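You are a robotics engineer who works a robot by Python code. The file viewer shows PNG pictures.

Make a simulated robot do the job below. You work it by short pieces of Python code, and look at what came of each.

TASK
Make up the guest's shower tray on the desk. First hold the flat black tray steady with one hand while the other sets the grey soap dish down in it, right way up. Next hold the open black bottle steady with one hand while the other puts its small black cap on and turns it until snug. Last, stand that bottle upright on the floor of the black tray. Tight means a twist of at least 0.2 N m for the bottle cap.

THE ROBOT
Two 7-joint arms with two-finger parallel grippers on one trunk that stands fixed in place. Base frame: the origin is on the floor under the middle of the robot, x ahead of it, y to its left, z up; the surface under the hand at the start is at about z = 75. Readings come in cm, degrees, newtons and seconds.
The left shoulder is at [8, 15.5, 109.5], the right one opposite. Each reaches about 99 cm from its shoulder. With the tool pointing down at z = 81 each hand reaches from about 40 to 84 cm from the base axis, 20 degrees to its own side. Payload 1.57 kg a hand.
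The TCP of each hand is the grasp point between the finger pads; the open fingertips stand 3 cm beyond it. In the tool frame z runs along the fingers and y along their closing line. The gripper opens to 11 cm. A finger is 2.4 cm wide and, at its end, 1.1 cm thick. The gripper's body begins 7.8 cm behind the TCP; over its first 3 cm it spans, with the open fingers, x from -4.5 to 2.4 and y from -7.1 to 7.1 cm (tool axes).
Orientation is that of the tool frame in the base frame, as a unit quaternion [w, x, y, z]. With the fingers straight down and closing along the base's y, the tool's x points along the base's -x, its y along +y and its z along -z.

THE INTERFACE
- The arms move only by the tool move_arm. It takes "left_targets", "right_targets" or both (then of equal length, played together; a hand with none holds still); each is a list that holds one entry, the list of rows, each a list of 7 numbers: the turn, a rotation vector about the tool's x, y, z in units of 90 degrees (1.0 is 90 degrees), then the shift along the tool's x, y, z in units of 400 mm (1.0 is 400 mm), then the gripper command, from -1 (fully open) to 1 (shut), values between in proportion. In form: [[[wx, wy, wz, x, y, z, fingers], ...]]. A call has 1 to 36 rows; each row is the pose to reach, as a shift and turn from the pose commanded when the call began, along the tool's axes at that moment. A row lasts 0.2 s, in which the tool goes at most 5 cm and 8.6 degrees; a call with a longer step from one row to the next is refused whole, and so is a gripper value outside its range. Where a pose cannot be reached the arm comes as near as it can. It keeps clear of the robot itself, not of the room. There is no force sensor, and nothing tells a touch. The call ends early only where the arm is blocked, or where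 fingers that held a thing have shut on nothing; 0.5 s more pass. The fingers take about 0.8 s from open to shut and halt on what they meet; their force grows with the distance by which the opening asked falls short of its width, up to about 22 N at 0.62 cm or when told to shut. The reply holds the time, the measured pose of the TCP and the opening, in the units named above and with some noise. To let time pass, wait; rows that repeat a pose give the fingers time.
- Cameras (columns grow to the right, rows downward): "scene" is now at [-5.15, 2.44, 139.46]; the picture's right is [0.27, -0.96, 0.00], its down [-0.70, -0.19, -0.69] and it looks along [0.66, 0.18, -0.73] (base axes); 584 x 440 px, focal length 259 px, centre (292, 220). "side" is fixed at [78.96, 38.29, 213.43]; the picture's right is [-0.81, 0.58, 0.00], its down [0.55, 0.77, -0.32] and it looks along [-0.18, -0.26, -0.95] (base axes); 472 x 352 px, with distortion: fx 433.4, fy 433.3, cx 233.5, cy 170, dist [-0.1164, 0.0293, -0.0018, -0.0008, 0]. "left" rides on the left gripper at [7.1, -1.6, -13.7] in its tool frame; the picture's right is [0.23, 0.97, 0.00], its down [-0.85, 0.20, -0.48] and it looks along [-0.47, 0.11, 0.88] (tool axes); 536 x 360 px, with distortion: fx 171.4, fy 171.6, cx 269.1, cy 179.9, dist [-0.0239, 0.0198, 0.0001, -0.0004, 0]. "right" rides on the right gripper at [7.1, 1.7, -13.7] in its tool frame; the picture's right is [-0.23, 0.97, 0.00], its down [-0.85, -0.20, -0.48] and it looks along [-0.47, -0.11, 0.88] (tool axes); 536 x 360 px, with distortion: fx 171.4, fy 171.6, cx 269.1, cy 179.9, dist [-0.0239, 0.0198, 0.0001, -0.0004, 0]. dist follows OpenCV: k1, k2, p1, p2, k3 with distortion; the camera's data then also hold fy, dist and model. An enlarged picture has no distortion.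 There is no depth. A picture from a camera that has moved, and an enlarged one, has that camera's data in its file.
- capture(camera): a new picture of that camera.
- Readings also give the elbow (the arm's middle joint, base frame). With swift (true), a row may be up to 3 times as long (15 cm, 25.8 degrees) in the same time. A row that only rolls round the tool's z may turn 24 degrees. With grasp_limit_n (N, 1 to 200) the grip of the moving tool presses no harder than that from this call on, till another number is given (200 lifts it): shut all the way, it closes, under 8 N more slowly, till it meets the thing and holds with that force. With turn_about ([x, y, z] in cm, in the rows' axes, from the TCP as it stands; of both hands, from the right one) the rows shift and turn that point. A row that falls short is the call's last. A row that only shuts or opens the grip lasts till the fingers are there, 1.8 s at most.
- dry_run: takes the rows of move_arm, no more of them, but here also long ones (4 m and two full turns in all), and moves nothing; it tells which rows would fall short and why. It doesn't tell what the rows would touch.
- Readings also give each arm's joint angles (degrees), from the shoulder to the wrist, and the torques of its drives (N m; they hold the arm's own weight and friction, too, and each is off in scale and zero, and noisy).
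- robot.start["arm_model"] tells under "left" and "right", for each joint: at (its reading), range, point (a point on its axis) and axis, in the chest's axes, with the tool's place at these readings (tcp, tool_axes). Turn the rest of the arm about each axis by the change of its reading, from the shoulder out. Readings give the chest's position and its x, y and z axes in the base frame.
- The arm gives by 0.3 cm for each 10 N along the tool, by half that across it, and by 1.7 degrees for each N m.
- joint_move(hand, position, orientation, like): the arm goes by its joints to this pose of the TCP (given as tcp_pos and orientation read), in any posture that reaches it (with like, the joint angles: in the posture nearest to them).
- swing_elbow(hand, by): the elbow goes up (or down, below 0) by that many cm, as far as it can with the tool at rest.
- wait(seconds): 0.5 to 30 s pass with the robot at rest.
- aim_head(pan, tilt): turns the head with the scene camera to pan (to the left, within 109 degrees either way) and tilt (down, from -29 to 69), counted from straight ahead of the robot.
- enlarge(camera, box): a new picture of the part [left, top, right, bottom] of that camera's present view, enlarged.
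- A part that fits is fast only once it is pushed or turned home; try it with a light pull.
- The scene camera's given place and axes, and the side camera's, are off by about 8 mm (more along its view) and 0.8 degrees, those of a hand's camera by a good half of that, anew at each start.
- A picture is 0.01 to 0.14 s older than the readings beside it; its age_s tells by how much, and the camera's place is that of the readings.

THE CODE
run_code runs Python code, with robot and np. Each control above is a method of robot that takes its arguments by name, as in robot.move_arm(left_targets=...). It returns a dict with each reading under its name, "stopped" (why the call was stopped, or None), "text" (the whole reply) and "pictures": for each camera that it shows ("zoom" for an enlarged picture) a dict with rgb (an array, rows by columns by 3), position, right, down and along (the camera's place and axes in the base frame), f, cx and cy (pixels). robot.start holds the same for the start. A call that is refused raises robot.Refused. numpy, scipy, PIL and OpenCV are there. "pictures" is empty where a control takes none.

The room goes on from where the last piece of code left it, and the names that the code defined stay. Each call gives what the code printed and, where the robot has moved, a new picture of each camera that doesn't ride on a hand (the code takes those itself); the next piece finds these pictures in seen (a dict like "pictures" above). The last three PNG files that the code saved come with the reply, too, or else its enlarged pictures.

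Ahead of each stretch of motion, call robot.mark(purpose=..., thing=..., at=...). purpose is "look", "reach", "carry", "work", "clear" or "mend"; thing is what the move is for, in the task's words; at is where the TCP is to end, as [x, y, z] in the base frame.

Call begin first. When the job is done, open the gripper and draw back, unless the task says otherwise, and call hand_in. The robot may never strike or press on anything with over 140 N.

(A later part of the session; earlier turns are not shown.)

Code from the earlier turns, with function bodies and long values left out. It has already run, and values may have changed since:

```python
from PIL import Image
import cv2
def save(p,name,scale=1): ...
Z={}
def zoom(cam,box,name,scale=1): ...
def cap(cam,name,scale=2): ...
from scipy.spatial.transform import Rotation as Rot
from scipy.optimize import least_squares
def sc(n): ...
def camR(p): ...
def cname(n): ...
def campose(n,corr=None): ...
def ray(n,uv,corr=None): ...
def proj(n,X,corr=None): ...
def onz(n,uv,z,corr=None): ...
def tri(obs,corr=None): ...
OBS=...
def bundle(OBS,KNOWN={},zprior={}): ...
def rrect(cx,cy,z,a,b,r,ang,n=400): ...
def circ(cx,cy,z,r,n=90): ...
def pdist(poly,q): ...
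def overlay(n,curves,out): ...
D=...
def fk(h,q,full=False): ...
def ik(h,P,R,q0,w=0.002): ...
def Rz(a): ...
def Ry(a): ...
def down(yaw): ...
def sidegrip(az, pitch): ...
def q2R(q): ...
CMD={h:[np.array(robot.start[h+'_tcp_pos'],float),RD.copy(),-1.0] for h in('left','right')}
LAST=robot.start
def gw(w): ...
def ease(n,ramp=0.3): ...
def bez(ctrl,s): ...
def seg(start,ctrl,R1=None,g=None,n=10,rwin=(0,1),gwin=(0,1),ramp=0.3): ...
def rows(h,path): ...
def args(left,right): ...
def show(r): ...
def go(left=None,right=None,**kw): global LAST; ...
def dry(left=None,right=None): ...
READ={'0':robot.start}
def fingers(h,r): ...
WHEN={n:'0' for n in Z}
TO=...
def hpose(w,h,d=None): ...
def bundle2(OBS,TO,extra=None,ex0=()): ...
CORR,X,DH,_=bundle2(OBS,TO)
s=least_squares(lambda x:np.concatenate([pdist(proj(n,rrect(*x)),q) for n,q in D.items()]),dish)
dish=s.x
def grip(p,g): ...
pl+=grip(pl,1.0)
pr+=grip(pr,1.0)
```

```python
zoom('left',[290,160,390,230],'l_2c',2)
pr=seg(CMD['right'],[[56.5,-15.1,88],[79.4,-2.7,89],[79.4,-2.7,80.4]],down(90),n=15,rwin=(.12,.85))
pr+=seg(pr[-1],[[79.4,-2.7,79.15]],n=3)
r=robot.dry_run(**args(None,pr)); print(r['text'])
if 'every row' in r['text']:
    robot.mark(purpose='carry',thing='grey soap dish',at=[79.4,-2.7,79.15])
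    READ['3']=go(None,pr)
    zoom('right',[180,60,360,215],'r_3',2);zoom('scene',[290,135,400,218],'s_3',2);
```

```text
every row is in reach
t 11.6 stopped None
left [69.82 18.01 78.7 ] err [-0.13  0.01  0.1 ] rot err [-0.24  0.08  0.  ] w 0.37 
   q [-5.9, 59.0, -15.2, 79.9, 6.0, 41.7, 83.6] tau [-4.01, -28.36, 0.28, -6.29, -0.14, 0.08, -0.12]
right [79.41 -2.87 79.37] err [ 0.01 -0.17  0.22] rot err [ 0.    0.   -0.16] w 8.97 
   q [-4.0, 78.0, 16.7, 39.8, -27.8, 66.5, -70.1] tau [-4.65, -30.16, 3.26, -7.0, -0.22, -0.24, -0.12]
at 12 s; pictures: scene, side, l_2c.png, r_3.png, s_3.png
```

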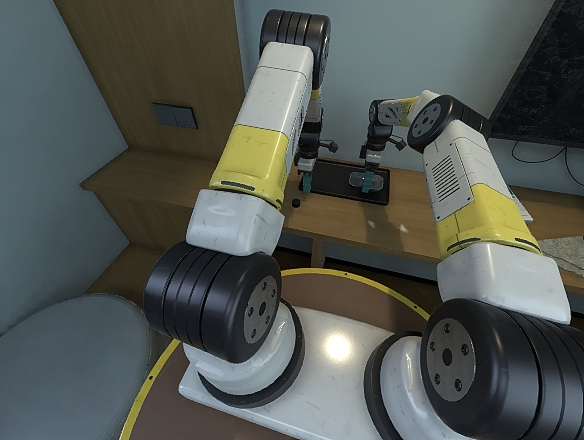

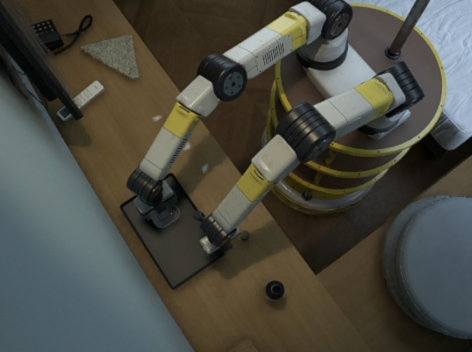

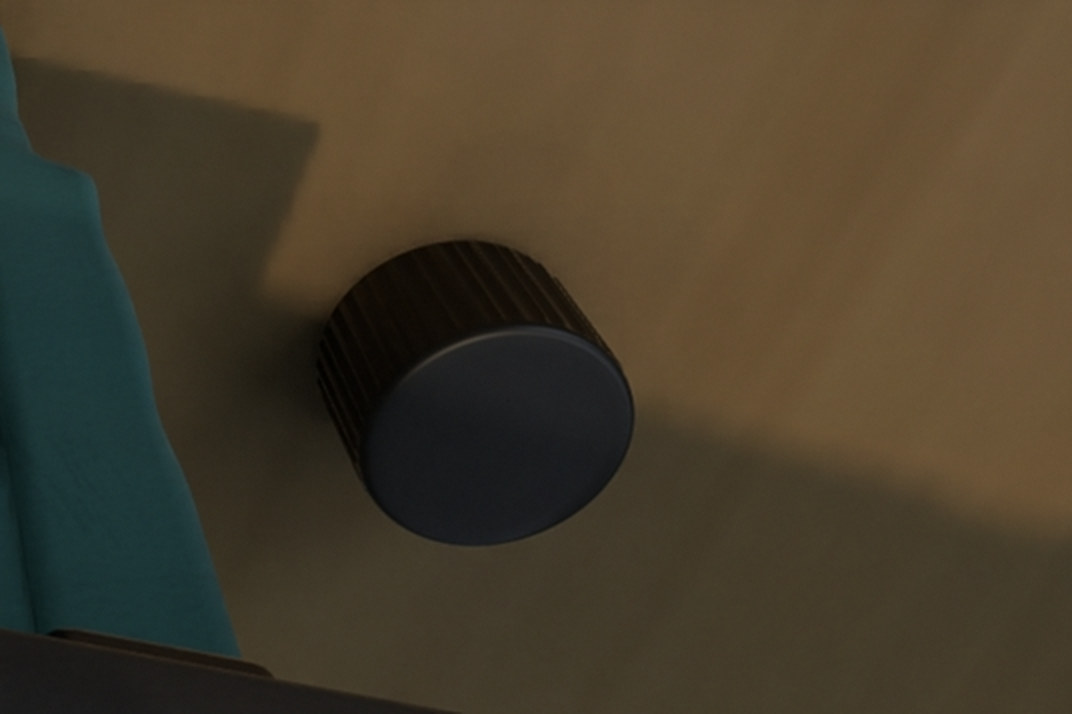

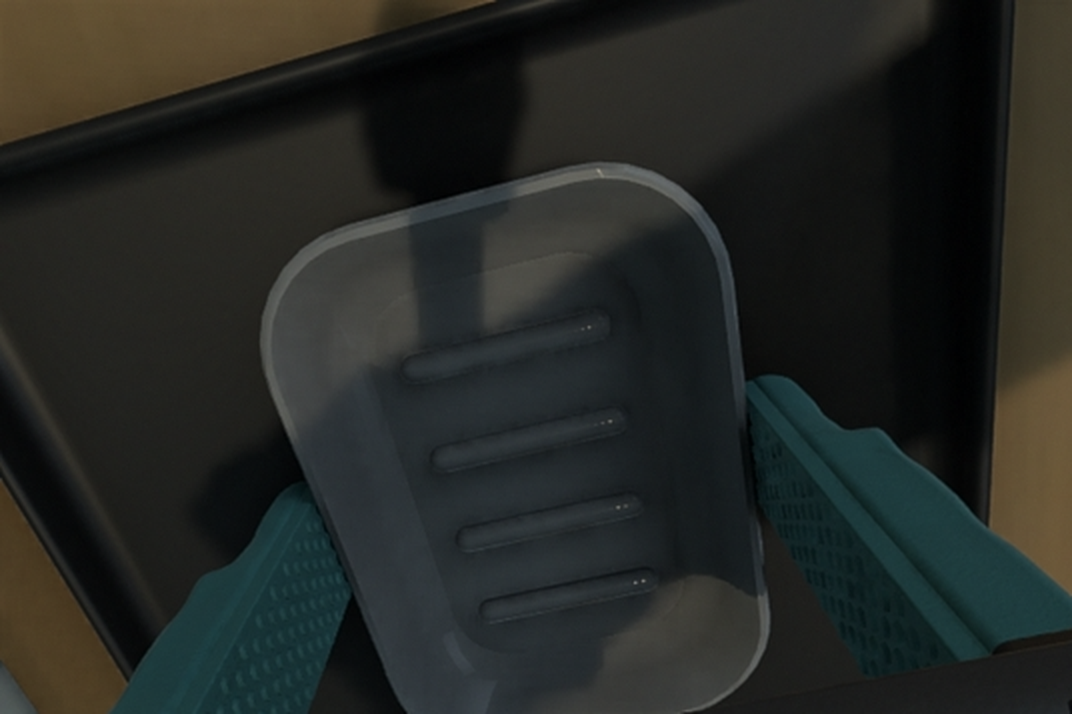

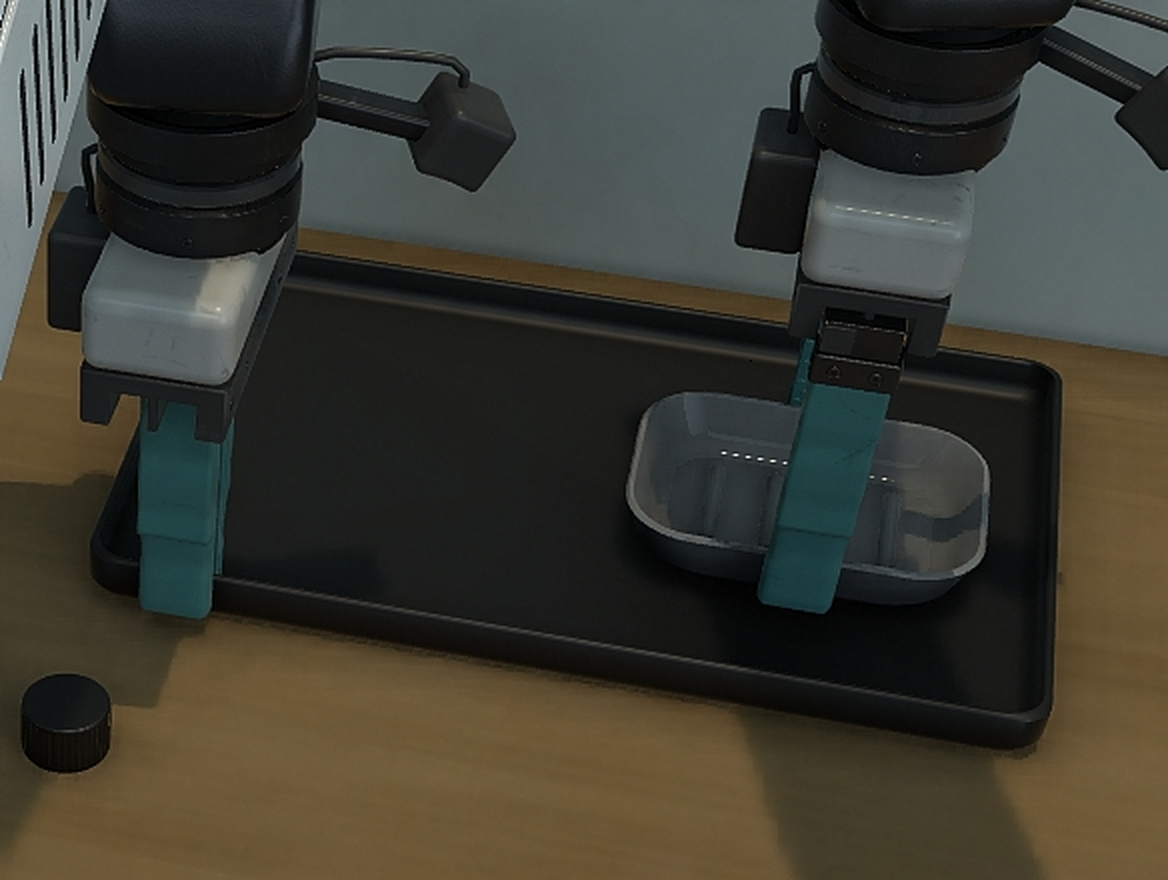

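```python
pr=seg(CMD['right'],[[79.4,-2.7,79.02]],n=1); pr+=grip(pr,-1.0)
pr+=seg(pr[-1],[[79.4,-2.7,85],[76,-2.7,87]],n=5)
robot.mark(purpose='clear',thing='grey soap dish',at=[76,-2.7,87])
READ['4']=go(None,pr)
zoom('right',[150,90,330,215],'r_4',2);zoom('scene',[290,135,400,218],'s_4',2);
```

```text
t 14.4 stopped None
left [69.82 18.01 78.7 ] err [-0.13  0.01  0.1 ] rot err [-0.24  0.08  0.16] w 0.37 
   q [-5.9, 59.0, -15.2, 79.8, 6.0, 41.7, 83.6] tau [-4.39, -28.75, 0.11, -5.95, -0.26, 0.1, -0.1]
right [75.88 -2.77 87.11] err [-0.12 -0.07  0.11] rot err [-0.08  0.08  0.  ] w 10.96 
   q [-3.3, 63.9, 16.9, 57.5, -27.0, 64.0, -65.9] tau [-3.86, -28.19, 3.87, -6.63, -0.18, -0.09, -0.08]
at 14 s; pictures: scene, side, r_4.png, s_4.png
```

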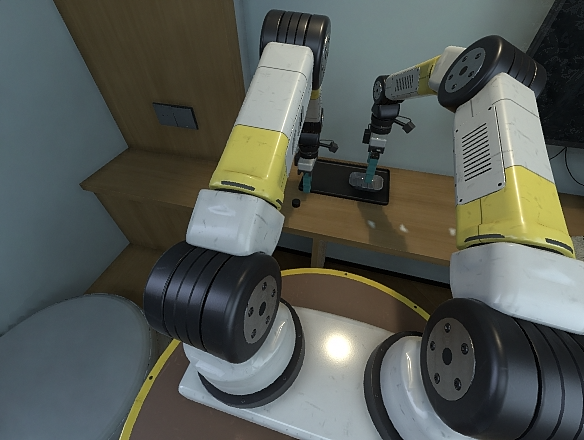

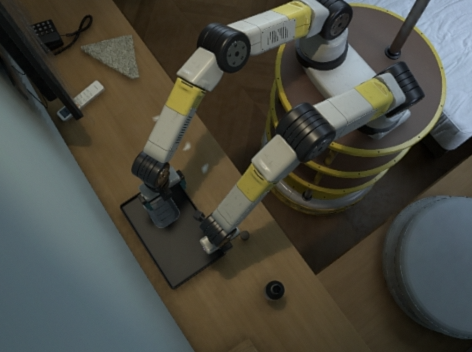

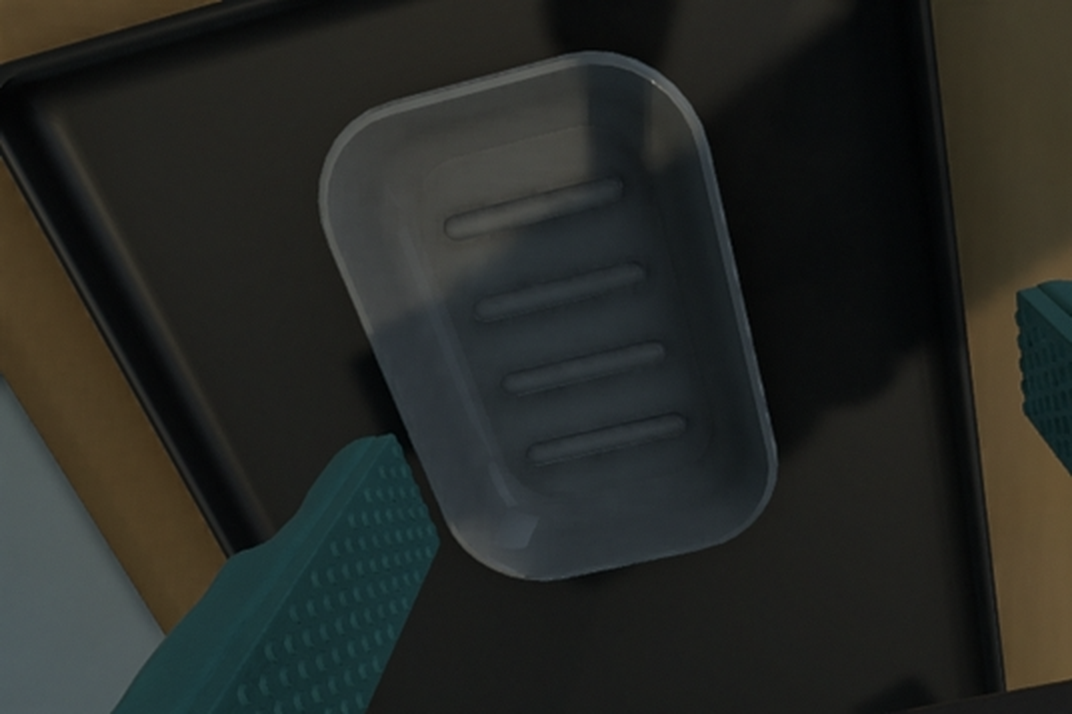

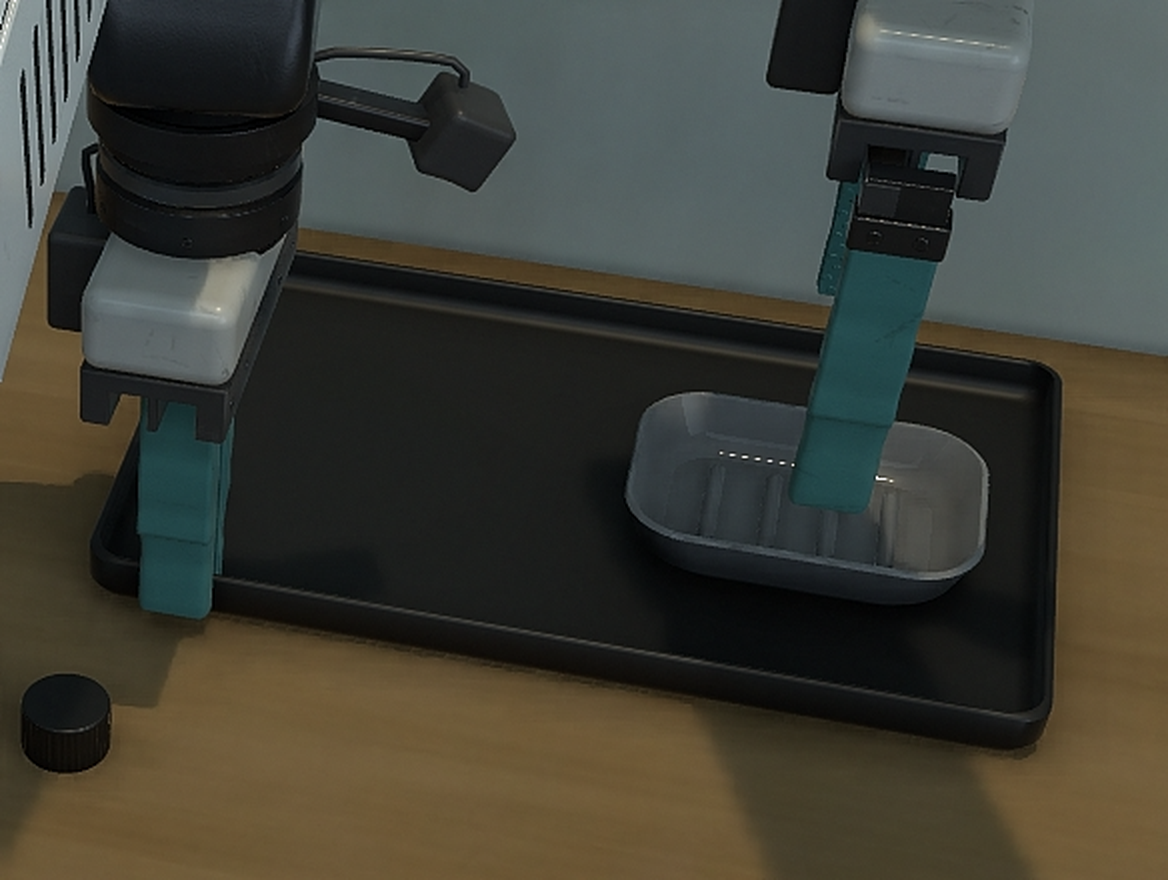

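```python
from scipy.spatial import ConvexHull
from scipy.ndimage import map_coordinates,gaussian_filter
def hull(uv):
    h=ConvexHull(uv); v=uv[h.vertices]; return np.r_[v,v[:1]]
def capmodel(x,y,zt,r=1.5,h=1.9,b=0.1):
    return np.r_[circ(x,y,zt,r-b),circ(x,y,zt-b,r),circ(x,y,zt-h,r)]
def edgepts(n,poly,N=24,reach=25,minc=8):
    im=gaussian_filter(np.array(Image.open(n+'.png').convert('RGB'))[:,:,0].astype(float),1.2)
    L=np.r_[0,np.cumsum(np.linalg.norm(np.diff(poly,axis=0),axis=1))]; cen=poly.mean(0); out=[]
    for s in np.linspace(0,L[-1],N,endpoint=False):
        p=np.array([np.interp(s,L,poly[:,0]),np.interp(s,L,poly[:,1])]); d=(p-cen)/np.linalg.norm(p-cen)
        t=np.arange(-reach,reach,.25); q=p+t[:,None]*d; v=map_coordinates(im,[q[:,1]-.5,q[:,0]-.5],order=3); g=np.gradient(v); i=g.argmax()
        if g[i]*16>minc: out.append(q[i])
    return np.array(out)
for n in['l_2','r_2','s_2','l_2c']: WHEN[n]='2'
CAPE={n:edgepts(n,hull(proj(n,capmodel(*X['cap']))),reach=r_) for n,r_ in[('l_2c',25),('s_1l',10),('l_bot',10),('r_bot',10)]}
TO+=[('l_2','left','tip',1,-1,(436,373)),('l_2','left','tip',1,1,(478,383))]
def extra(pj,ex,HP,X):
    out=[]
    for n,q in CAPE.items():
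        pxcm=Z[n]['f']*sc(n)/np.linalg.norm(X['cap']-Z[n]['position'])
        out.append(pdist(hull(pj(n,capmodel(*X['cap'],ex[0],ex[1]))),q)/np.hypot(1.5,.03*pxcm))
    return out
CORR,X,DH,EX=bundle2(OBS,TO,extra,[1.5,1.9])
overlay('l_2c',[circ(*X['cap'],EX[0]-.1),circ(*X['cap'][:2],X['cap'][2]-EX[1],EX[0])],'a.png')
```

```text
cost 83.72042284611581 312 tp [ 1.14  0.1   2.99  2.41 -8.81  2.52  4.58]
{'s': array([-0.08, -0.1 ,  1.81,  0.34, -0.35, -0.01]), 't': array([ 0.29, -0.33, -0.24,  0.3 , -0.42, -0.8 ]), 'l': array([-0.62, -0.11, -0.03,  0.5 ,  0.82,  0.01]), 'r': array([-0.33, -0.2 ,  0.7 , -0.49,  0.49,  0.47])}
{'s': array([0.18, 0.17, 0.14, 0.11, 0.11, 0.09]), 't': array([0.6 , 0.62, 0.31, 0.25, 0.24, 0.16]), 'l': array([0.07, 0.05, 0.09, 0.15, 0.25, 0.13]), 'r': array([0.03, 0.05, 0.08, 0.14, 0.09, 0.1 ])}
{('0', 'left'): array([ 0.01, -0.02,  0.03, -0.79, -0.03, -0.05]), ('0', 'right'): array([-0.01, -0.04,  0.01, -0.05,  0.02, -0.  ]), ('1', 'left'): array([ 0.01,  0.04, -0.01,  0.01, -0.01, -0.01]), ('1', 'right'): array([-0.  ,  0.05,  0.01,  0.01,  0.01,  0.04]), ('2', 'left'): array([-0.01, -0.02, -0.03, -0.01, -0.02,  0.01]), ('2', 'right'): array([ 0., -0., -0., -0., -0., -0.])}
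ex [1.49 1.86] [0.01 0.03]
cap [62.   20.08 76.89] [0.05 0.04 0.08]
mouth [65.14 39.37 89.85] [0.09 0.06 0.12]
r1n [ 56.6  -11.48  75.7 ] [0.05 0.06 0.09]
r1f [ 59.89 -13.65  75.64] [0.06 0.06 0.1 ]
r4n [ 53.15 -16.68  75.67] [0.06 0.06 0.11]
r4f [ 56.41 -18.87  75.76] [0.06 0.07 0.11]
trNR [ 70.05 -11.    76.57] [0.12 0.13 0.16]
trNL [69.93 21.07 76.51] [0.14 0.1  0.18]
trFR [ 90.04 -10.91  76.77] [0.17 0.18 0.21]
trFL [89.79 21.23 76.86] [0.2  0.14 0.24]
smudge [59.76 -6.38 75.08] [0.1  0.1  0.13]
at 14 s; pictures: a.png
```

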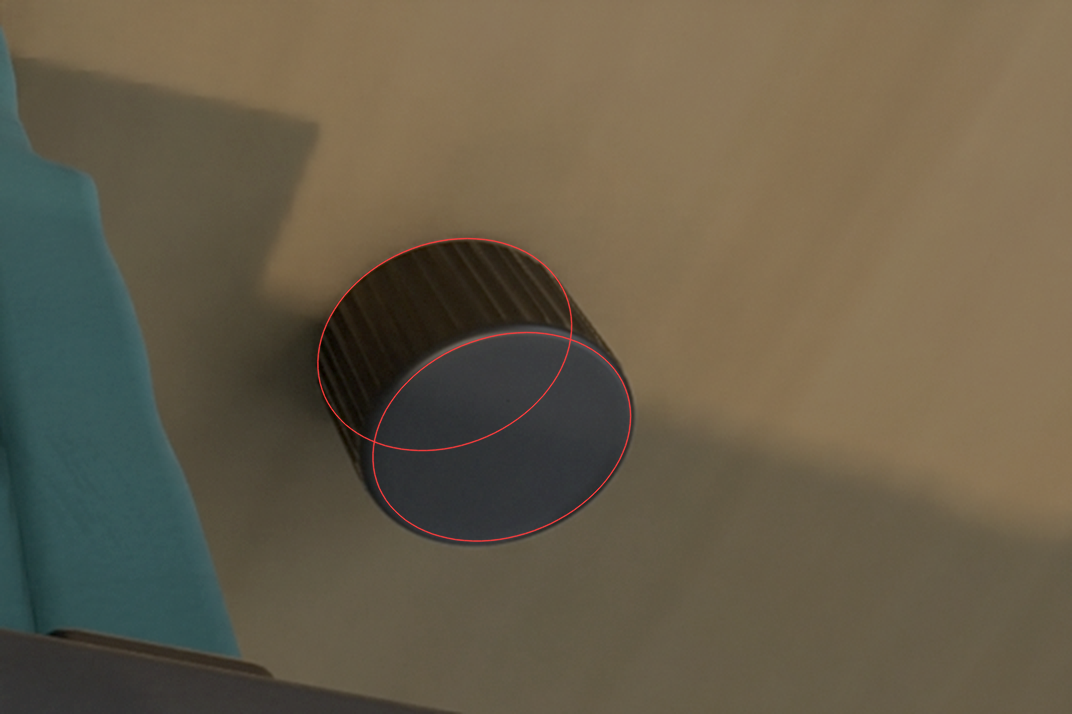

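```python
def bundle3(OBS,TO,extra=None,ex0=(),offs=0.2,verbose=True):
    ks=list(OBS); X0=np.array([X[k] if k in X else tri(OBS[k])[0] for k in ks]); hs=[(w,h) for w in sorted(set(WHEN.values())) for h in('left','right')]
    sig={'s':[.6,.6,1.2,.6,.6,.6],'t':[.6,.6,1.2,.6,.6,.6],'l':[.35,.35,.6,.4,.4,.4],'r':[.35,.35,.6,.4,.4,.4]}
    tp0=np.array([1.15,0.05,3.0,2.4,-8.8,2.5,4.6,0,0,0]);ts=np.array([.08,.08,.05,.3,1,1,1,offs,offs,offs])
    nh=6*len(hs); ne=len(ex0); o=34
    def unpack(x): return {c:x[6*i:6*i+6] for i,c in enumerate('stlr')},x[24:o],dict(zip(hs,x[o:o+nh].reshape(-1,6))),x[o+nh:o+nh+ne],x[o+nh+ne:].reshape(-1,3)
    def res(x,rep=False):
        c,tp,dh,ex,X=unpack(x); r=[c[k]/np.array(sig[k]) for k in 'stlr']+[(tp-tp0)/ts]+[d/np.array([.04]*3+[.1]*3) for d in dh.values()]
        pri=np.concatenate(r); r=[]
        HP={k:(hpose(*k),hpose(*k,dh[k])) for k in hs}
        def pj(n,P):
            if cname(n) in 'lr':
                (P0,R0),(P1,R1)=HP[(WHEN[n],'left' if cname(n)=='l' else 'right')]; P=(P-P1)@R1@R0.T+P0
            return proj(n,P,c)
        for k,P in zip(ks,X):
            for n,uv in OBS[k].items():
                pxcm=Z[n]['f']*sc(n)/np.linalg.norm(P-Z[n]['position'])
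                r.append((pj(n,P)-uv)/np.hypot(1.2,(0.15 if k[:2] in('tr','sm') else 0.04)*pxcm))
                if rep and np.abs(r[-1]).max()>1.8: print('  res',k,n,r[-1])
        for n,h,kind,a,b,uv in TO:
            P,R=HP[(WHEN[n],h)][1]; w=READ[WHEN[n]][h+'_gripper_width']/2
            q=[a*tp[0]+tp[7],b*(w+tp[1])+tp[8],tp[2]] if kind=='tip' else [tp[3],b*tp[5+a]+tp[9],tp[4]]
            P=P+R@q; pxcm=Z[n]['f']*sc(n)/np.linalg.norm(P-Z[n]['position'])
            r.append((pj(n,P)-uv)/np.hypot(1.2,0.025*pxcm))
            if rep and np.abs(r[-1]).max()>1.8: print('  res',n,kind,a,b,r[-1])
        if extra: r+=extra(pj,ex,HP,dict(zip(ks,X)))
        r=np.concatenate(r); r=np.sign(r)*np.sqrt(8*(np.sqrt(1+r*r/4)-1))
        return np.r_[pri,r]
    s=least_squares(res,np.r_[np.concatenate([CORR[k] for k in 'stlr']),tp0,np.zeros(nh),ex0,X0.ravel()],max_nfev=15)
    c,tp,dh,ex,Xs=unpack(s.x); sd=unpack(np.sqrt(np.diag(np.linalg.inv(s.jac.T@s.jac)))); res(s.x,True)
    print('cost',s.cost,len(s.fun),'tp',tp,sd[1]);print(c);print({k:v for k,v in dh.items() if np.abs(v).max()>.08});print('ex',ex,sd[3])
    for k,P,e in zip(ks,Xs,sd[4]):
        if k in('cap','mouth','smudge') or k not in X: print(k,P,e)
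    return c,dict(zip(ks,Xs)),dh,ex
import time;t=time.time()
o1=bundle3(OBS,TO,extra,[1.5,1.9],0.01)
o2=bundle3(OBS,TO,extra,[1.5,1.9],0.3);print(time.time()-t)
```

```text
res cap r_bot [0.54 1.87]
  res l_1 tip 1 -1 [ 5.06 -0.58]
  res l_1 tip 1 1 [ 4.22 -1.93]
  res l_1 tip -1 1 [3.82 0.3 ]
  res l_bot tip 1 -1 [-5.48  0.35]
  res r_1 tip -1 -1 [-0.46 -3.49]
  res r_1 tip 1 1 [-2.75  1.3 ]
  res r_1 tip -1 1 [-0.74  1.91]
  res s_fing0 tip -1 -1 [-0.19 -1.94]
  res left0 screw 1 1 [-3.74  0.  ]
  res left0 screw 0 1 [-2.54 -0.94]
  res left0 screw 0 -1 [-2.3  -0.08]
  res left0 screw 1 -1 [-2.16 -0.19]
  res l_2 tip 1 -1 [2.46 1.55]
  res l_2 tip 1 1 [2.54 1.28]
cost 106.23705356214725 315 tp [ 1.14  0.1   2.99  2.45 -8.86  2.51  4.57 -0.   -0.02  0.02] [0.01 0.02 0.05 0.04 0.06 0.02 0.02 0.01 0.01 0.01]
{'s': array([-0.18, -0.18,  1.8 ,  0.3 , -0.29,  0.05]), 't': array([ 0.29, -0.37, -0.27,  0.28, -0.43, -0.75]), 'l': array([-0.53, -0.12, -0.12,  0.46,  0.42, -0.14]), 'r': array([-0.31, -0.2 ,  0.67, -0.51,  0.39,  0.51])}
{('0', 'left'): array([ 0.01, -0.04,  0.04, -0.27, -0.03, -0.03])}
ex [1.5  1.85] [0.01 0.03]
cap [62.03 20.08 76.88] [0.04 0.03 0.07]
mouth [65.18 39.37 89.86] [0.07 0.05 0.11]
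smudge [59.78 -6.39 75.04] [0.08 0.08 0.12]
  res cap r_bot [0.59 1.86]
  res l_1 tip 1 -1 [ 3.52 -0.69]
  res l_1 tip 1 1 [ 2.46 -1.99]
  res l_1 tip -1 1 [2.06 0.49]
  res l_bot tip 1 -1 [-6.69  0.22]
  res r_1 tip -1 -1 [-0.77 -3.24]
  res r_1 tip 1 1 [-4.44  1.87]
  res r_1 tip -1 1 [-2.21  2.67]
  res right0 screw 1 1 [ 2.32 -0.16]
cost 87.00293334100225 315 tp [ 1.15  0.1   2.99  2.47 -8.89  2.51  4.58 -0.02 -0.05  0.12] [0.01 0.01 0.05 0.09 0.06 0.02 0.02 0.07 0.06 0.06]
{'s': array([-0.41, -0.23,  1.83,  0.27, -0.13,  0.02]), 't': array([ 0.28, -0.37, -0.35,  0.29, -0.43, -0.72]), 'l': array([-0.45, -0.09, -0.15,  0.5 ,  0.25, -0.21]), 'r': array([-0.19, -0.22,  0.63, -0.61,  0.06,  0.46])}
{('0', 'left'): array([ 0.01, -0.03,  0.02, -0.14, -0.03, -0.01]), ('0', 'right'): array([-0.01,  0.01,  0.03,  0.15,  0.01,  0.1 ])}
ex [1.5  1.85] [0.01 0.03]
cap [62.04 20.05 76.89] [0.05 0.06 0.07]
mouth [65.2  39.36 89.82] [0.07 0.07 0.12]
smudge [59.78 -6.42 75.09] [0.1  0.1  0.12]
18.245399713516235
at 14 s; pictures: none, as the robot has not moved
```

```python
def bundle3(OBS,TO,extra=None,ex0=(),offs=0.05):
    ks=list(OBS); X0=np.array([X[k] if k in X else tri(OBS[k])[0] for k in ks]); hs=[(w,h) for w in sorted(set(WHEN.values())) for h in('left','right')]
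    sig={'s':[.6,.6,1.2,.6,.6,.6],'t':[.6,.6,1.2,.6,.6,.6],'l':[.35,.35,.6,.4,.4,.4],'r':[.35,.35,.6,.4,.4,.4]}
    tp0=np.array([1.15,0.05,3.0,2.4,-8.8,2.5,4.6,0,0,0,0]);ts=np.array([.08,.08,.05,.3,1,1,1,offs,offs,.3,.05])
    nh=6*len(hs); ne=len(ex0); o=35
    def unpack(x): return {c:x[6*i:6*i+6] for i,c in enumerate('stlr')},x[24:o],dict(zip(hs,x[o:o+nh].reshape(-1,6))),x[o+nh:o+nh+ne],x[o+nh+ne:].reshape(-1,3)
    H0={k:hpose(*k) for k in hs}
    def res(x,rep=False):
        c,tp,dh,ex,X=unpack(x); r=[c[k]/np.array(sig[k]) for k in 'stlr']+[(tp-tp0)/ts]+[d/np.array([.04]*3+[.1]*3) for d in dh.values()]
        pri=np.concatenate(r); r=[]
        HP={k:(H0[k],(H0[k][0]+dh[k][:3],cv2.Rodrigues(np.radians(dh[k][3:]))[0]@H0[k][1])) for k in hs}
        def pj(n,P):
            if cname(n) in 'lr':
                (P0,R0),(P1,R1)=HP[(WHEN[n],'left' if cname(n)=='l' else 'right')]; P=(P-P1)@R1@R0.T+P0
            return proj(n,P,c)
        for k,P in zip(ks,X):
            for n,uv in OBS[k].items():
                pxcm=Z[n]['f']*sc(n)/np.linalg.norm(P-Z[n]['position'])
                r.append((pj(n,P)-uv)/np.hypot(1.2,(0.15 if k[:2] in('tr','sm') else 0.04)*pxcm))
                if rep and np.abs(r[-1]).max()>1.8: print('  res',k,n,r[-1])
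        for n,h,kind,a,b,uv in TO:
            P,R=HP[(WHEN[n],h)][1]; w=READ[WHEN[n]][h+'_gripper_width']/2
            q=[a*tp[0]+tp[7],b*(w+tp[1])+tp[8]+tp[10]*2*w,tp[2]] if kind=='tip' else [tp[3],b*tp[5+a]+tp[9],tp[4]]
            P=P+R@q; pxcm=Z[n]['f']*sc(n)/np.linalg.norm(P-Z[n]['position'])
            r.append((pj(n,P)-uv)/np.hypot(1.2,0.03*pxcm))
            if rep and np.abs(r[-1]).max()>1.8: print('  res',n,kind,a,b,r[-1])
        if extra: r+=extra(pj,ex,HP,dict(zip(ks,X)))
        r=np.concatenate(r); r=np.sign(r)*np.sqrt(8*(np.sqrt(1+r*r/4)-1))
        return np.r_[pri,r]
    s=least_squares(res,np.r_[np.concatenate([CORR[k] for k in 'stlr']),tp0,np.zeros(nh),ex0,X0.ravel()],max_nfev=10)
    c,tp,dh,ex,Xs=unpack(s.x); sd=unpack(np.sqrt(np.diag(np.linalg.inv(s.jac.T@s.jac)))); res(s.x,True)
    print('cost',s.cost,len(s.fun),'tp',tp,tp[10]*11);print(c);print({k:v for k,v in dh.items() if np.abs(v).max()>.08});print('ex',ex,sd[3])
    for k,P,e in zip(ks,Xs,sd[4]):
        if k in('cap','mouth','smudge') or k not in X: print(k,P,e)
    return c,dict(zip(ks,Xs)),dh,ex
CORR,X,DH,EX=bundle3(OBS,TO,extra,[1.5,1.9])
# right arm postures at the bottle
qR=LAST['right_joint angles']
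for az in (55,62,70):
  for pt in (18,):
    for q0 in([-25,78,10,80,-45,-40,-160],[-25,78,10,80,130,40,20],[-10,88,40,80,-70,-20,-160]):
        q,e=ik('right',np.array([65.2,39.4,82]),sidegrip(az,pt),q0); print(az,pt,q,round(e,2),fk('right',q,True)[2][3])
for az in (40,50,62):
    q,e=ik('right',np.array([79.5,13,82.4]),sidegrip(az,18),[-10,78,10,80,-45,-40,-160]); print('tray',az,q,round(e,2),fk('right',q,True)[2][3])
```

```text
res cap r_bot [0.57 1.84]
  res l_1 tip 1 -1 [ 3.27 -0.96]
  res l_1 tip 1 1 [ 2.84 -2.04]
  res l_1 tip -1 1 [2.6  0.21]
  res r_1 tip -1 -1 [-0.61 -2.98]
  res r_1 tip 1 1 [-2.48  0.94]
  res s_fing0 tip -1 -1 [-0.1 -2.1]
cost 62.459006078836914 316 tp [ 1.14  0.1   2.99  2.34 -8.79  2.52  4.59 -0.04 -0.06  0.26  0.02] 0.23530402653856633
{'s': array([-0.56, -0.37,  2.  ,  0.17, -0.08,  0.06]), 't': array([ 0.22, -0.29, -0.19,  0.3 , -0.36, -0.59]), 'l': array([-0.34, -0.01, -0.02,  0.66,  0.07, -0.2 ]), 'r': array([-0.02, -0.2 ,  0.72, -0.45,  0.14,  0.52])}
{}
ex [1.49 1.84] [0.01 0.03]
cap [62.   20.11 76.84] [0.05 0.05 0.07]
mouth [65.23 39.41 89.72] [0.07 0.06 0.12]
smudge [59.68 -6.3  75.11] [0.09 0.09 0.12]
55 18 [ -40.54   75.98   -6.07   84.14  -20.6   -47.15 -172.  ] 0.0 [ 37.89   8.33 119.16]
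55 18 [-29.15  76.38  10.28  84.17 158.56  42.71  -8.36] 0.0 [ 41.74   3.02 118.07]
55 18 [ -40.53   75.98   -6.06   84.13  -20.62  -47.14 -172.  ] 0.01 [ 37.9    8.33 119.16]
62 18 [ -32.82   76.25    1.2    81.65  -34.93  -44.33 -172.  ] 0.0 [ 40.75   4.6  118.35]
62 18 [-26.74  76.83  10.21  81.68 144.    40.5   -0.03] 0.0 [ 42.58   1.66 117.53]
62 18 [ -32.8    76.25    1.23   81.64  -34.96  -44.31 -172.  ] 0.01 [ 40.76   4.59 118.35]
70 18 [ -24.76   77.88    9.64   77.32  -53.88  -39.65 -167.94] 0.0 [ 43.29   0.59 116.63]
70 18 [-24.65  77.89   9.79  77.34 126.07  39.58  11.95] 0.0 [ 43.31   0.54 116.61]
70 18 [ -20.86   78.74   15.8    77.3   -55.68  -36.07 -172.  ] 0.01 [ 44.26  -1.35 115.81]
tray 40 [ -13.11   70.67   -3.21   87.57  -33.2   -48.58 -172.  ] 0.0 [ 45.35  -8.58 120.04]
tray 50 [  -1.49   72.28    9.18   82.25  -55.86  -41.72 -169.22] 0.0 [ 46.5  -15.18 117.93]
tray 62 [  -0.4    74.95    7.07   72.69  -80.35  -45.57 -150.54] 0.0 [ 46.88 -15.75 115.99]
at 14 s; pictures: none, as the robot has not moved
```

```python
pl=grip([CMD['left']],gw(5.0))
pl+=seg(pl[-1],[[69.95,18,85],[62.13,20.1,86.5],[62.13,20.1,80.0]],down(135),n=10,rwin=(.15,.95))
pl+=seg(pl[-1],[[62.13,20.1,78.35]],n=3)
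r=robot.dry_run(**args(pl,None)); print(r['text']); print(np.array([p[0] for p in pl]))
if 'every row' in r['text']:
    robot.mark(purpose='reach',thing='small black cap',at=[62.1,20.1,78.4])
    READ['5']=go(pl,None)
    zoom('left',[220,110,350,200],'l_5',2);zoom('scene',[265,165,335,218],'s_5',2);WHEN['l_5']=WHEN['s_5']='5'
```

```text
every row is in reach
[[69.95 18.   78.6 ]
 [69.93 18.01 79.18]
 [69.74 18.06 80.34]
 [69.09 18.23 81.91]
 [67.92 18.54 83.25]
 [66.37 18.96 84.06]
 [64.64 19.43 84.11]
 [63.15 19.83 83.21]
 [62.35 20.04 81.72]
 [62.15 20.09 80.57]
 [62.13 20.1  80.  ]
 [62.13 20.1  79.53]
 [62.13 20.1  78.82]
 [62.13 20.1  78.35]]
t 18.5 stopped None
left [62.   20.07 78.46] err [-0.13 -0.03  0.11] rot err [0.09 0.21 0.08] w 5.03 
   q [-10.9, 53.1, -23.7, 98.5, 18.8, 31.6, 115.2] tau [-3.59, -26.31, -0.91, -4.57, -0.19, -0.07, -0.11]
right [75.87 -2.76 87.1 ] err [-0.13 -0.06  0.1 ] rot err [-0.08  0.08  0.  ] w 10.96 
   q [-3.3, 63.9, 16.9, 57.4, -27.0, 64.1, -66.0] tau [-4.15, -28.74, 3.26, -7.26, -0.29, -0.04, -0.08]
at 18 s; pictures: scene, side, l_5.png, s_5.png
```

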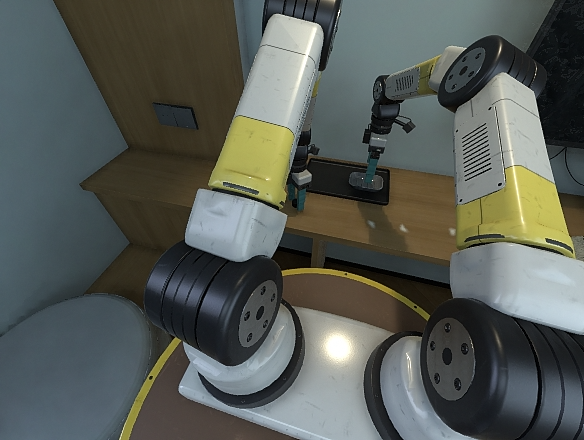

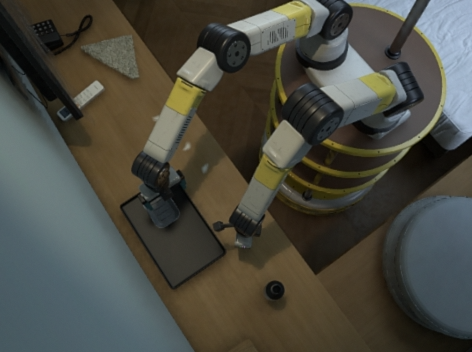

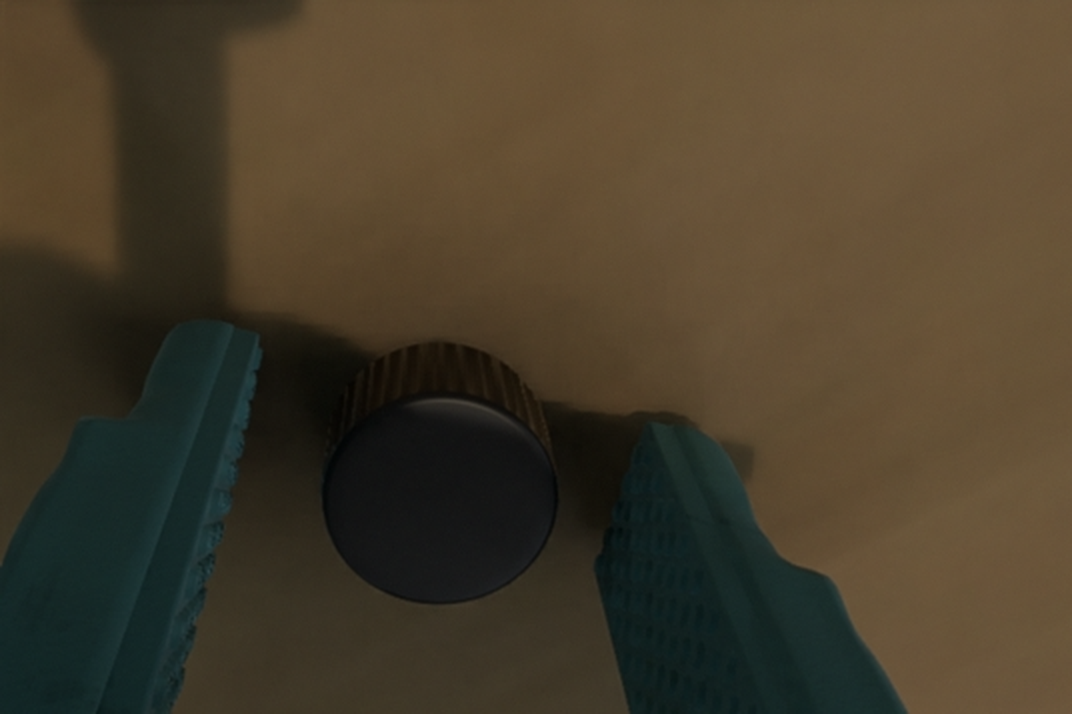

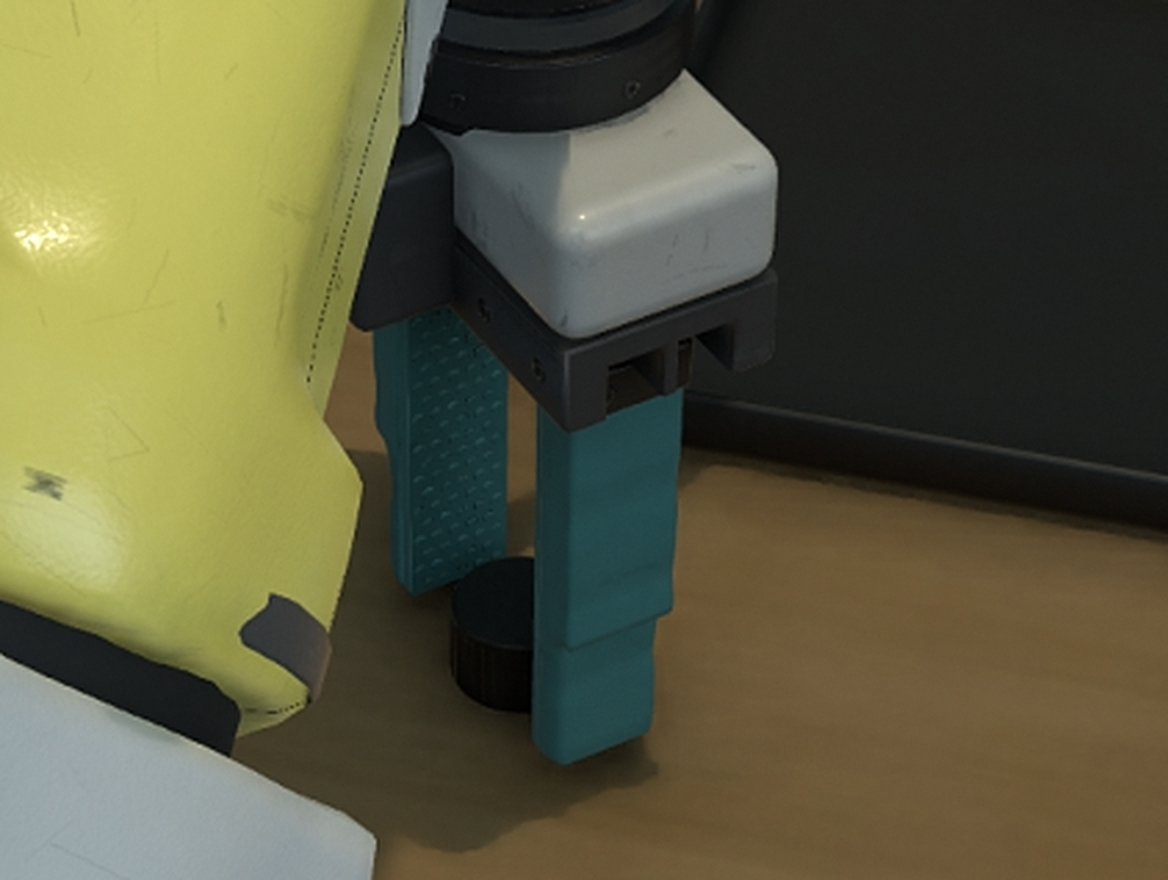

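```python
CAPE['l_5']=np.array([(440,341),(400,348),(480,350),(520,377),(541,405),(557,490),(545,540),(500,586),(435,603),(370,585),(332,540),(322,490),(336,412),(360,372)],float)
TO+=[('l_5','left','tip',1,-1,(258,334)),('l_5','left','tip',1,1,(649,424)),('l_5','left','tip',-1,1,(595,568)),('s_5','left','tip',-1,-1,(412,594))]
CORR,X,DH,EX=bundle3(OBS,TO,extra,[1.5,1.85])
P,R=hpose('5','left'); print('cap top in tool',(X['cap']-P)@R)
overlay('l_5',[circ(*X['cap'],EX[0]-.1),circ(*X['cap'][:2],X['cap'][2]-EX[1],EX[0])]+fingers('left',LAST),'a.png')
```

```text
res cap r_bot [0.55 1.85]
  res l_1 tip 1 -1 [ 3.25 -0.78]
  res l_1 tip 1 1 [ 3.51 -1.59]
  res l_1 tip -1 1 [3.17 0.7 ]
  res r_1 tip -1 -1 [-0.63 -2.91]
  res r_1 tip 1 1 [-2.1   0.93]
  res s_fing0 tip -1 -1 [-0.06 -1.98]
cost 69.796295470084 350 tp [ 1.15  0.11  2.99  2.41 -8.8   2.52  4.6   0.   -0.08  0.23  0.02] 0.2273821466315223
{'s': array([-0.6 , -0.25,  1.97,  0.23, -0.02,  0.03]), 't': array([ 0.25, -0.33, -0.22,  0.31, -0.38, -0.6 ]), 'l': array([-0.36, -0.07, -0.07,  0.62,  0.06, -0.25]), 'r': array([-0.06, -0.25,  0.67, -0.52,  0.13,  0.51])}
{}
ex [1.5  1.84] [0.01 0.03]
cap [61.98 20.05 76.85] [0.04 0.04 0.06]
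mouth [65.2  39.36 89.72] [0.07 0.05 0.11]
smudge [59.67 -6.37 75.13] [0.08 0.08 0.12]
cap top in tool [0.   0.02 1.61]
at 18 s; pictures: a.png
```

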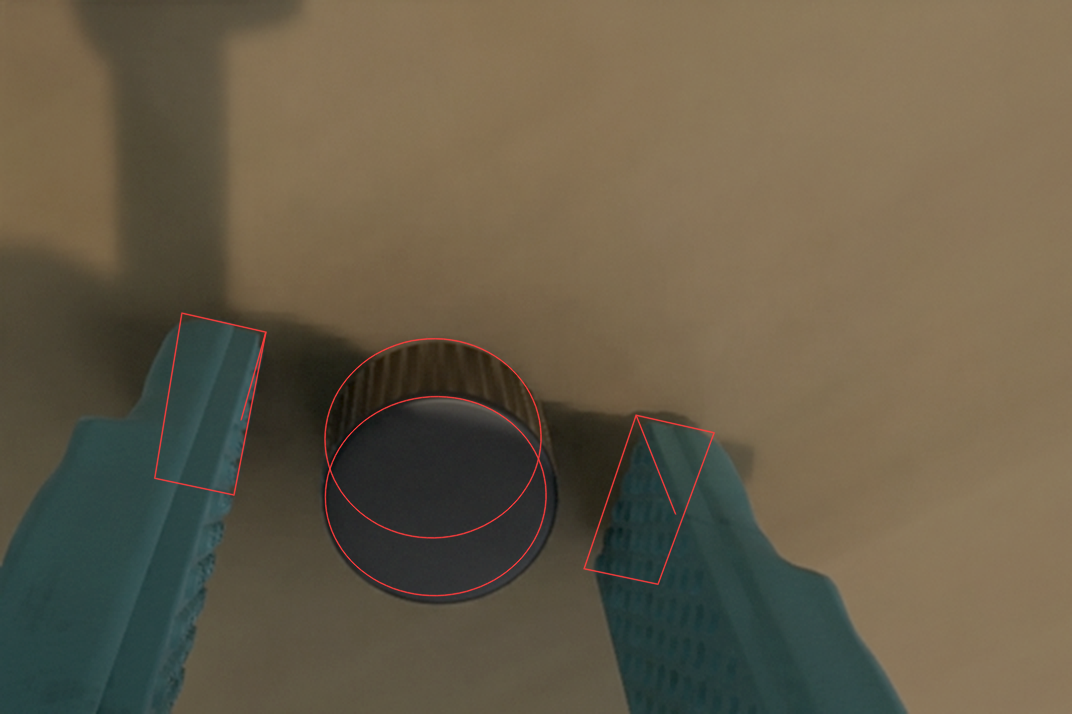

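```python
READ['6']=go(grip([CMD['left']],1.0),None,grasp_limit_n=22)
zoom('left',[220,110,350,200],'l_6',2);WHEN['l_6']='6'
B=X['mouth'].copy()
AZ,PT=72,18
RG=sidegrip(AZ,PT); PG=np.array([B[0],B[1],82.0])-0.5*RG[:,2]; PRE=PG-8.5*RG[:,2]
qR=np.array(LAST['right_joint angles'])
q1,e=ik('right',PRE,RG,[-20,70,8,90,-60,-40,-160]); print(q1,e)
def jpath(h,q0,q1,P1,R1,n):
    s=ease(n,.15); out=[]; Pa,Ra=fk(h,q0); Pb,Rb=fk(h,q1)
    for t in s:
        P,R=fk(h,q0+(q1-q0)*t)
        P=P+(CMD[h][0]-Pa)*(1-t)+(P1-Pb)*t
        R=Rot.from_rotvec(Rot.from_matrix(CMD[h][1]@Ra.T).as_rotvec()*(1-t)+Rot.from_matrix(R1@Rb.T).as_rotvec()*t)*Rot.from_matrix(R)
        out.append([P,R.as_matrix(),CMD[h][2]])
    return out
def steps(h,p):
    a=[CMD[h]]+list(p); return max(np.linalg.norm(a[i+1][0]-a[i][0]) for i in range(len(p))),max(np.degrees(Rot.from_matrix(a[i][1].T@a[i+1][1]).magnitude()) for i in range(len(p)))
pr=jpath('right',qR,q1,PRE,RG,25); print(steps('right',pr))
for p in pr[::2]: print(p[0],p[1][:,2],p[1][:,0])
pl=seg(CMD['left'],[[62.13,20.1,94],[63,26,99],[B[0]+.13,B[1],96.0]],down(180),n=13,rwin=(.15,.95)); print(steps('left',pl))
print(np.array([p[0] for p in pl]))
r=robot.dry_run(**args(pl,pr)); print(r['text'],r.keys())
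```

```text
t 19.6 stopped None
left [61.97 20.03 78.49] err [-0.16 -0.07  0.14] rot err [ 0.    0.   -0.03] w 2.85 
   q [-11.0, 53.0, -23.7, 98.7, 18.8, 31.2, 115.2] tau [-4.37, -24.17, -1.11, -3.52, -0.3, 0.02, -0.01]
right [75.87 -2.76 87.1 ] err [-0.13 -0.06  0.1 ] rot err [-0.08  0.08  0.  ] w 10.96 
   q [-3.3, 63.9, 16.9, 57.4, -27.0, 64.2, -66.0] tau [-4.34, -28.66, 3.75, -7.53, -0.25, -0.03, -0.1]
[ -18.31   68.53    8.4    94.12  -57.29  -46.55 -171.66] 0.00012886053758525911
(np.float64(2.4258917808807348), np.float64(7.823825936632004))
[76.25 -2.4  86.71] [ 0.02  0.   -1.  ] [ 0.03 -1.   -0.  ]
[77.37 -0.86 85.42] [ 0.1   0.01 -1.  ] [ 0.19 -0.98  0.01]
[78.7   1.68 83.87] [ 0.21  0.05 -0.98] [ 0.41 -0.91  0.04]
[79.6   4.57 82.67] [ 0.31  0.1  -0.95] [ 0.61 -0.79  0.11]
[79.97  7.79 81.81] [ 0.39  0.18 -0.9 ] [ 0.76 -0.62  0.21]
[79.71 11.26 81.27] [ 0.46  0.27 -0.85] [ 0.85 -0.42  0.32]
[78.77 14.88 81.03] [ 0.49  0.37 -0.79] [ 0.87 -0.21  0.45]
[77.11 18.53 81.09] [ 0.51  0.48 -0.71] [ 0.82 -0.02  0.57]
[74.74 22.08 81.44] [ 0.5   0.59 -0.63] [0.71 0.14 0.69]
[71.69 25.36 82.09] [ 0.46  0.7  -0.55] [0.55 0.26 0.79]
[68.05 28.25 83.04] [ 0.4   0.8  -0.45] [0.36 0.31 0.88]
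[64.35 30.4  84.18] [ 0.33  0.88 -0.35] [0.18 0.31 0.93]
[62.55 31.22 84.78] [ 0.29  0.9  -0.31] [0.1  0.29 0.95]
(np.float64(3.188460199944487), np.float64(4.852859851420539))
[[62.13 20.11 79.24]
 [62.14 20.16 80.95]
 [62.17 20.35 83.48]
 [62.24 20.84 86.59]
 [62.38 21.74 89.64]
 [62.61 23.21 92.46]
 [62.97 25.41 94.73]
 [63.43 28.21 96.16]
 [63.94 31.29 96.77]
 [64.47 34.39 96.77]
 [64.89 36.86 96.48]
 [65.18 38.51 96.18]
 [65.33 39.36 96.  ]]
every row is in reach dict_keys(['stopped', 'text', 'every row is in reach', 'pictures'])
at 20 s; pictures: scene, side, l_6.png
```

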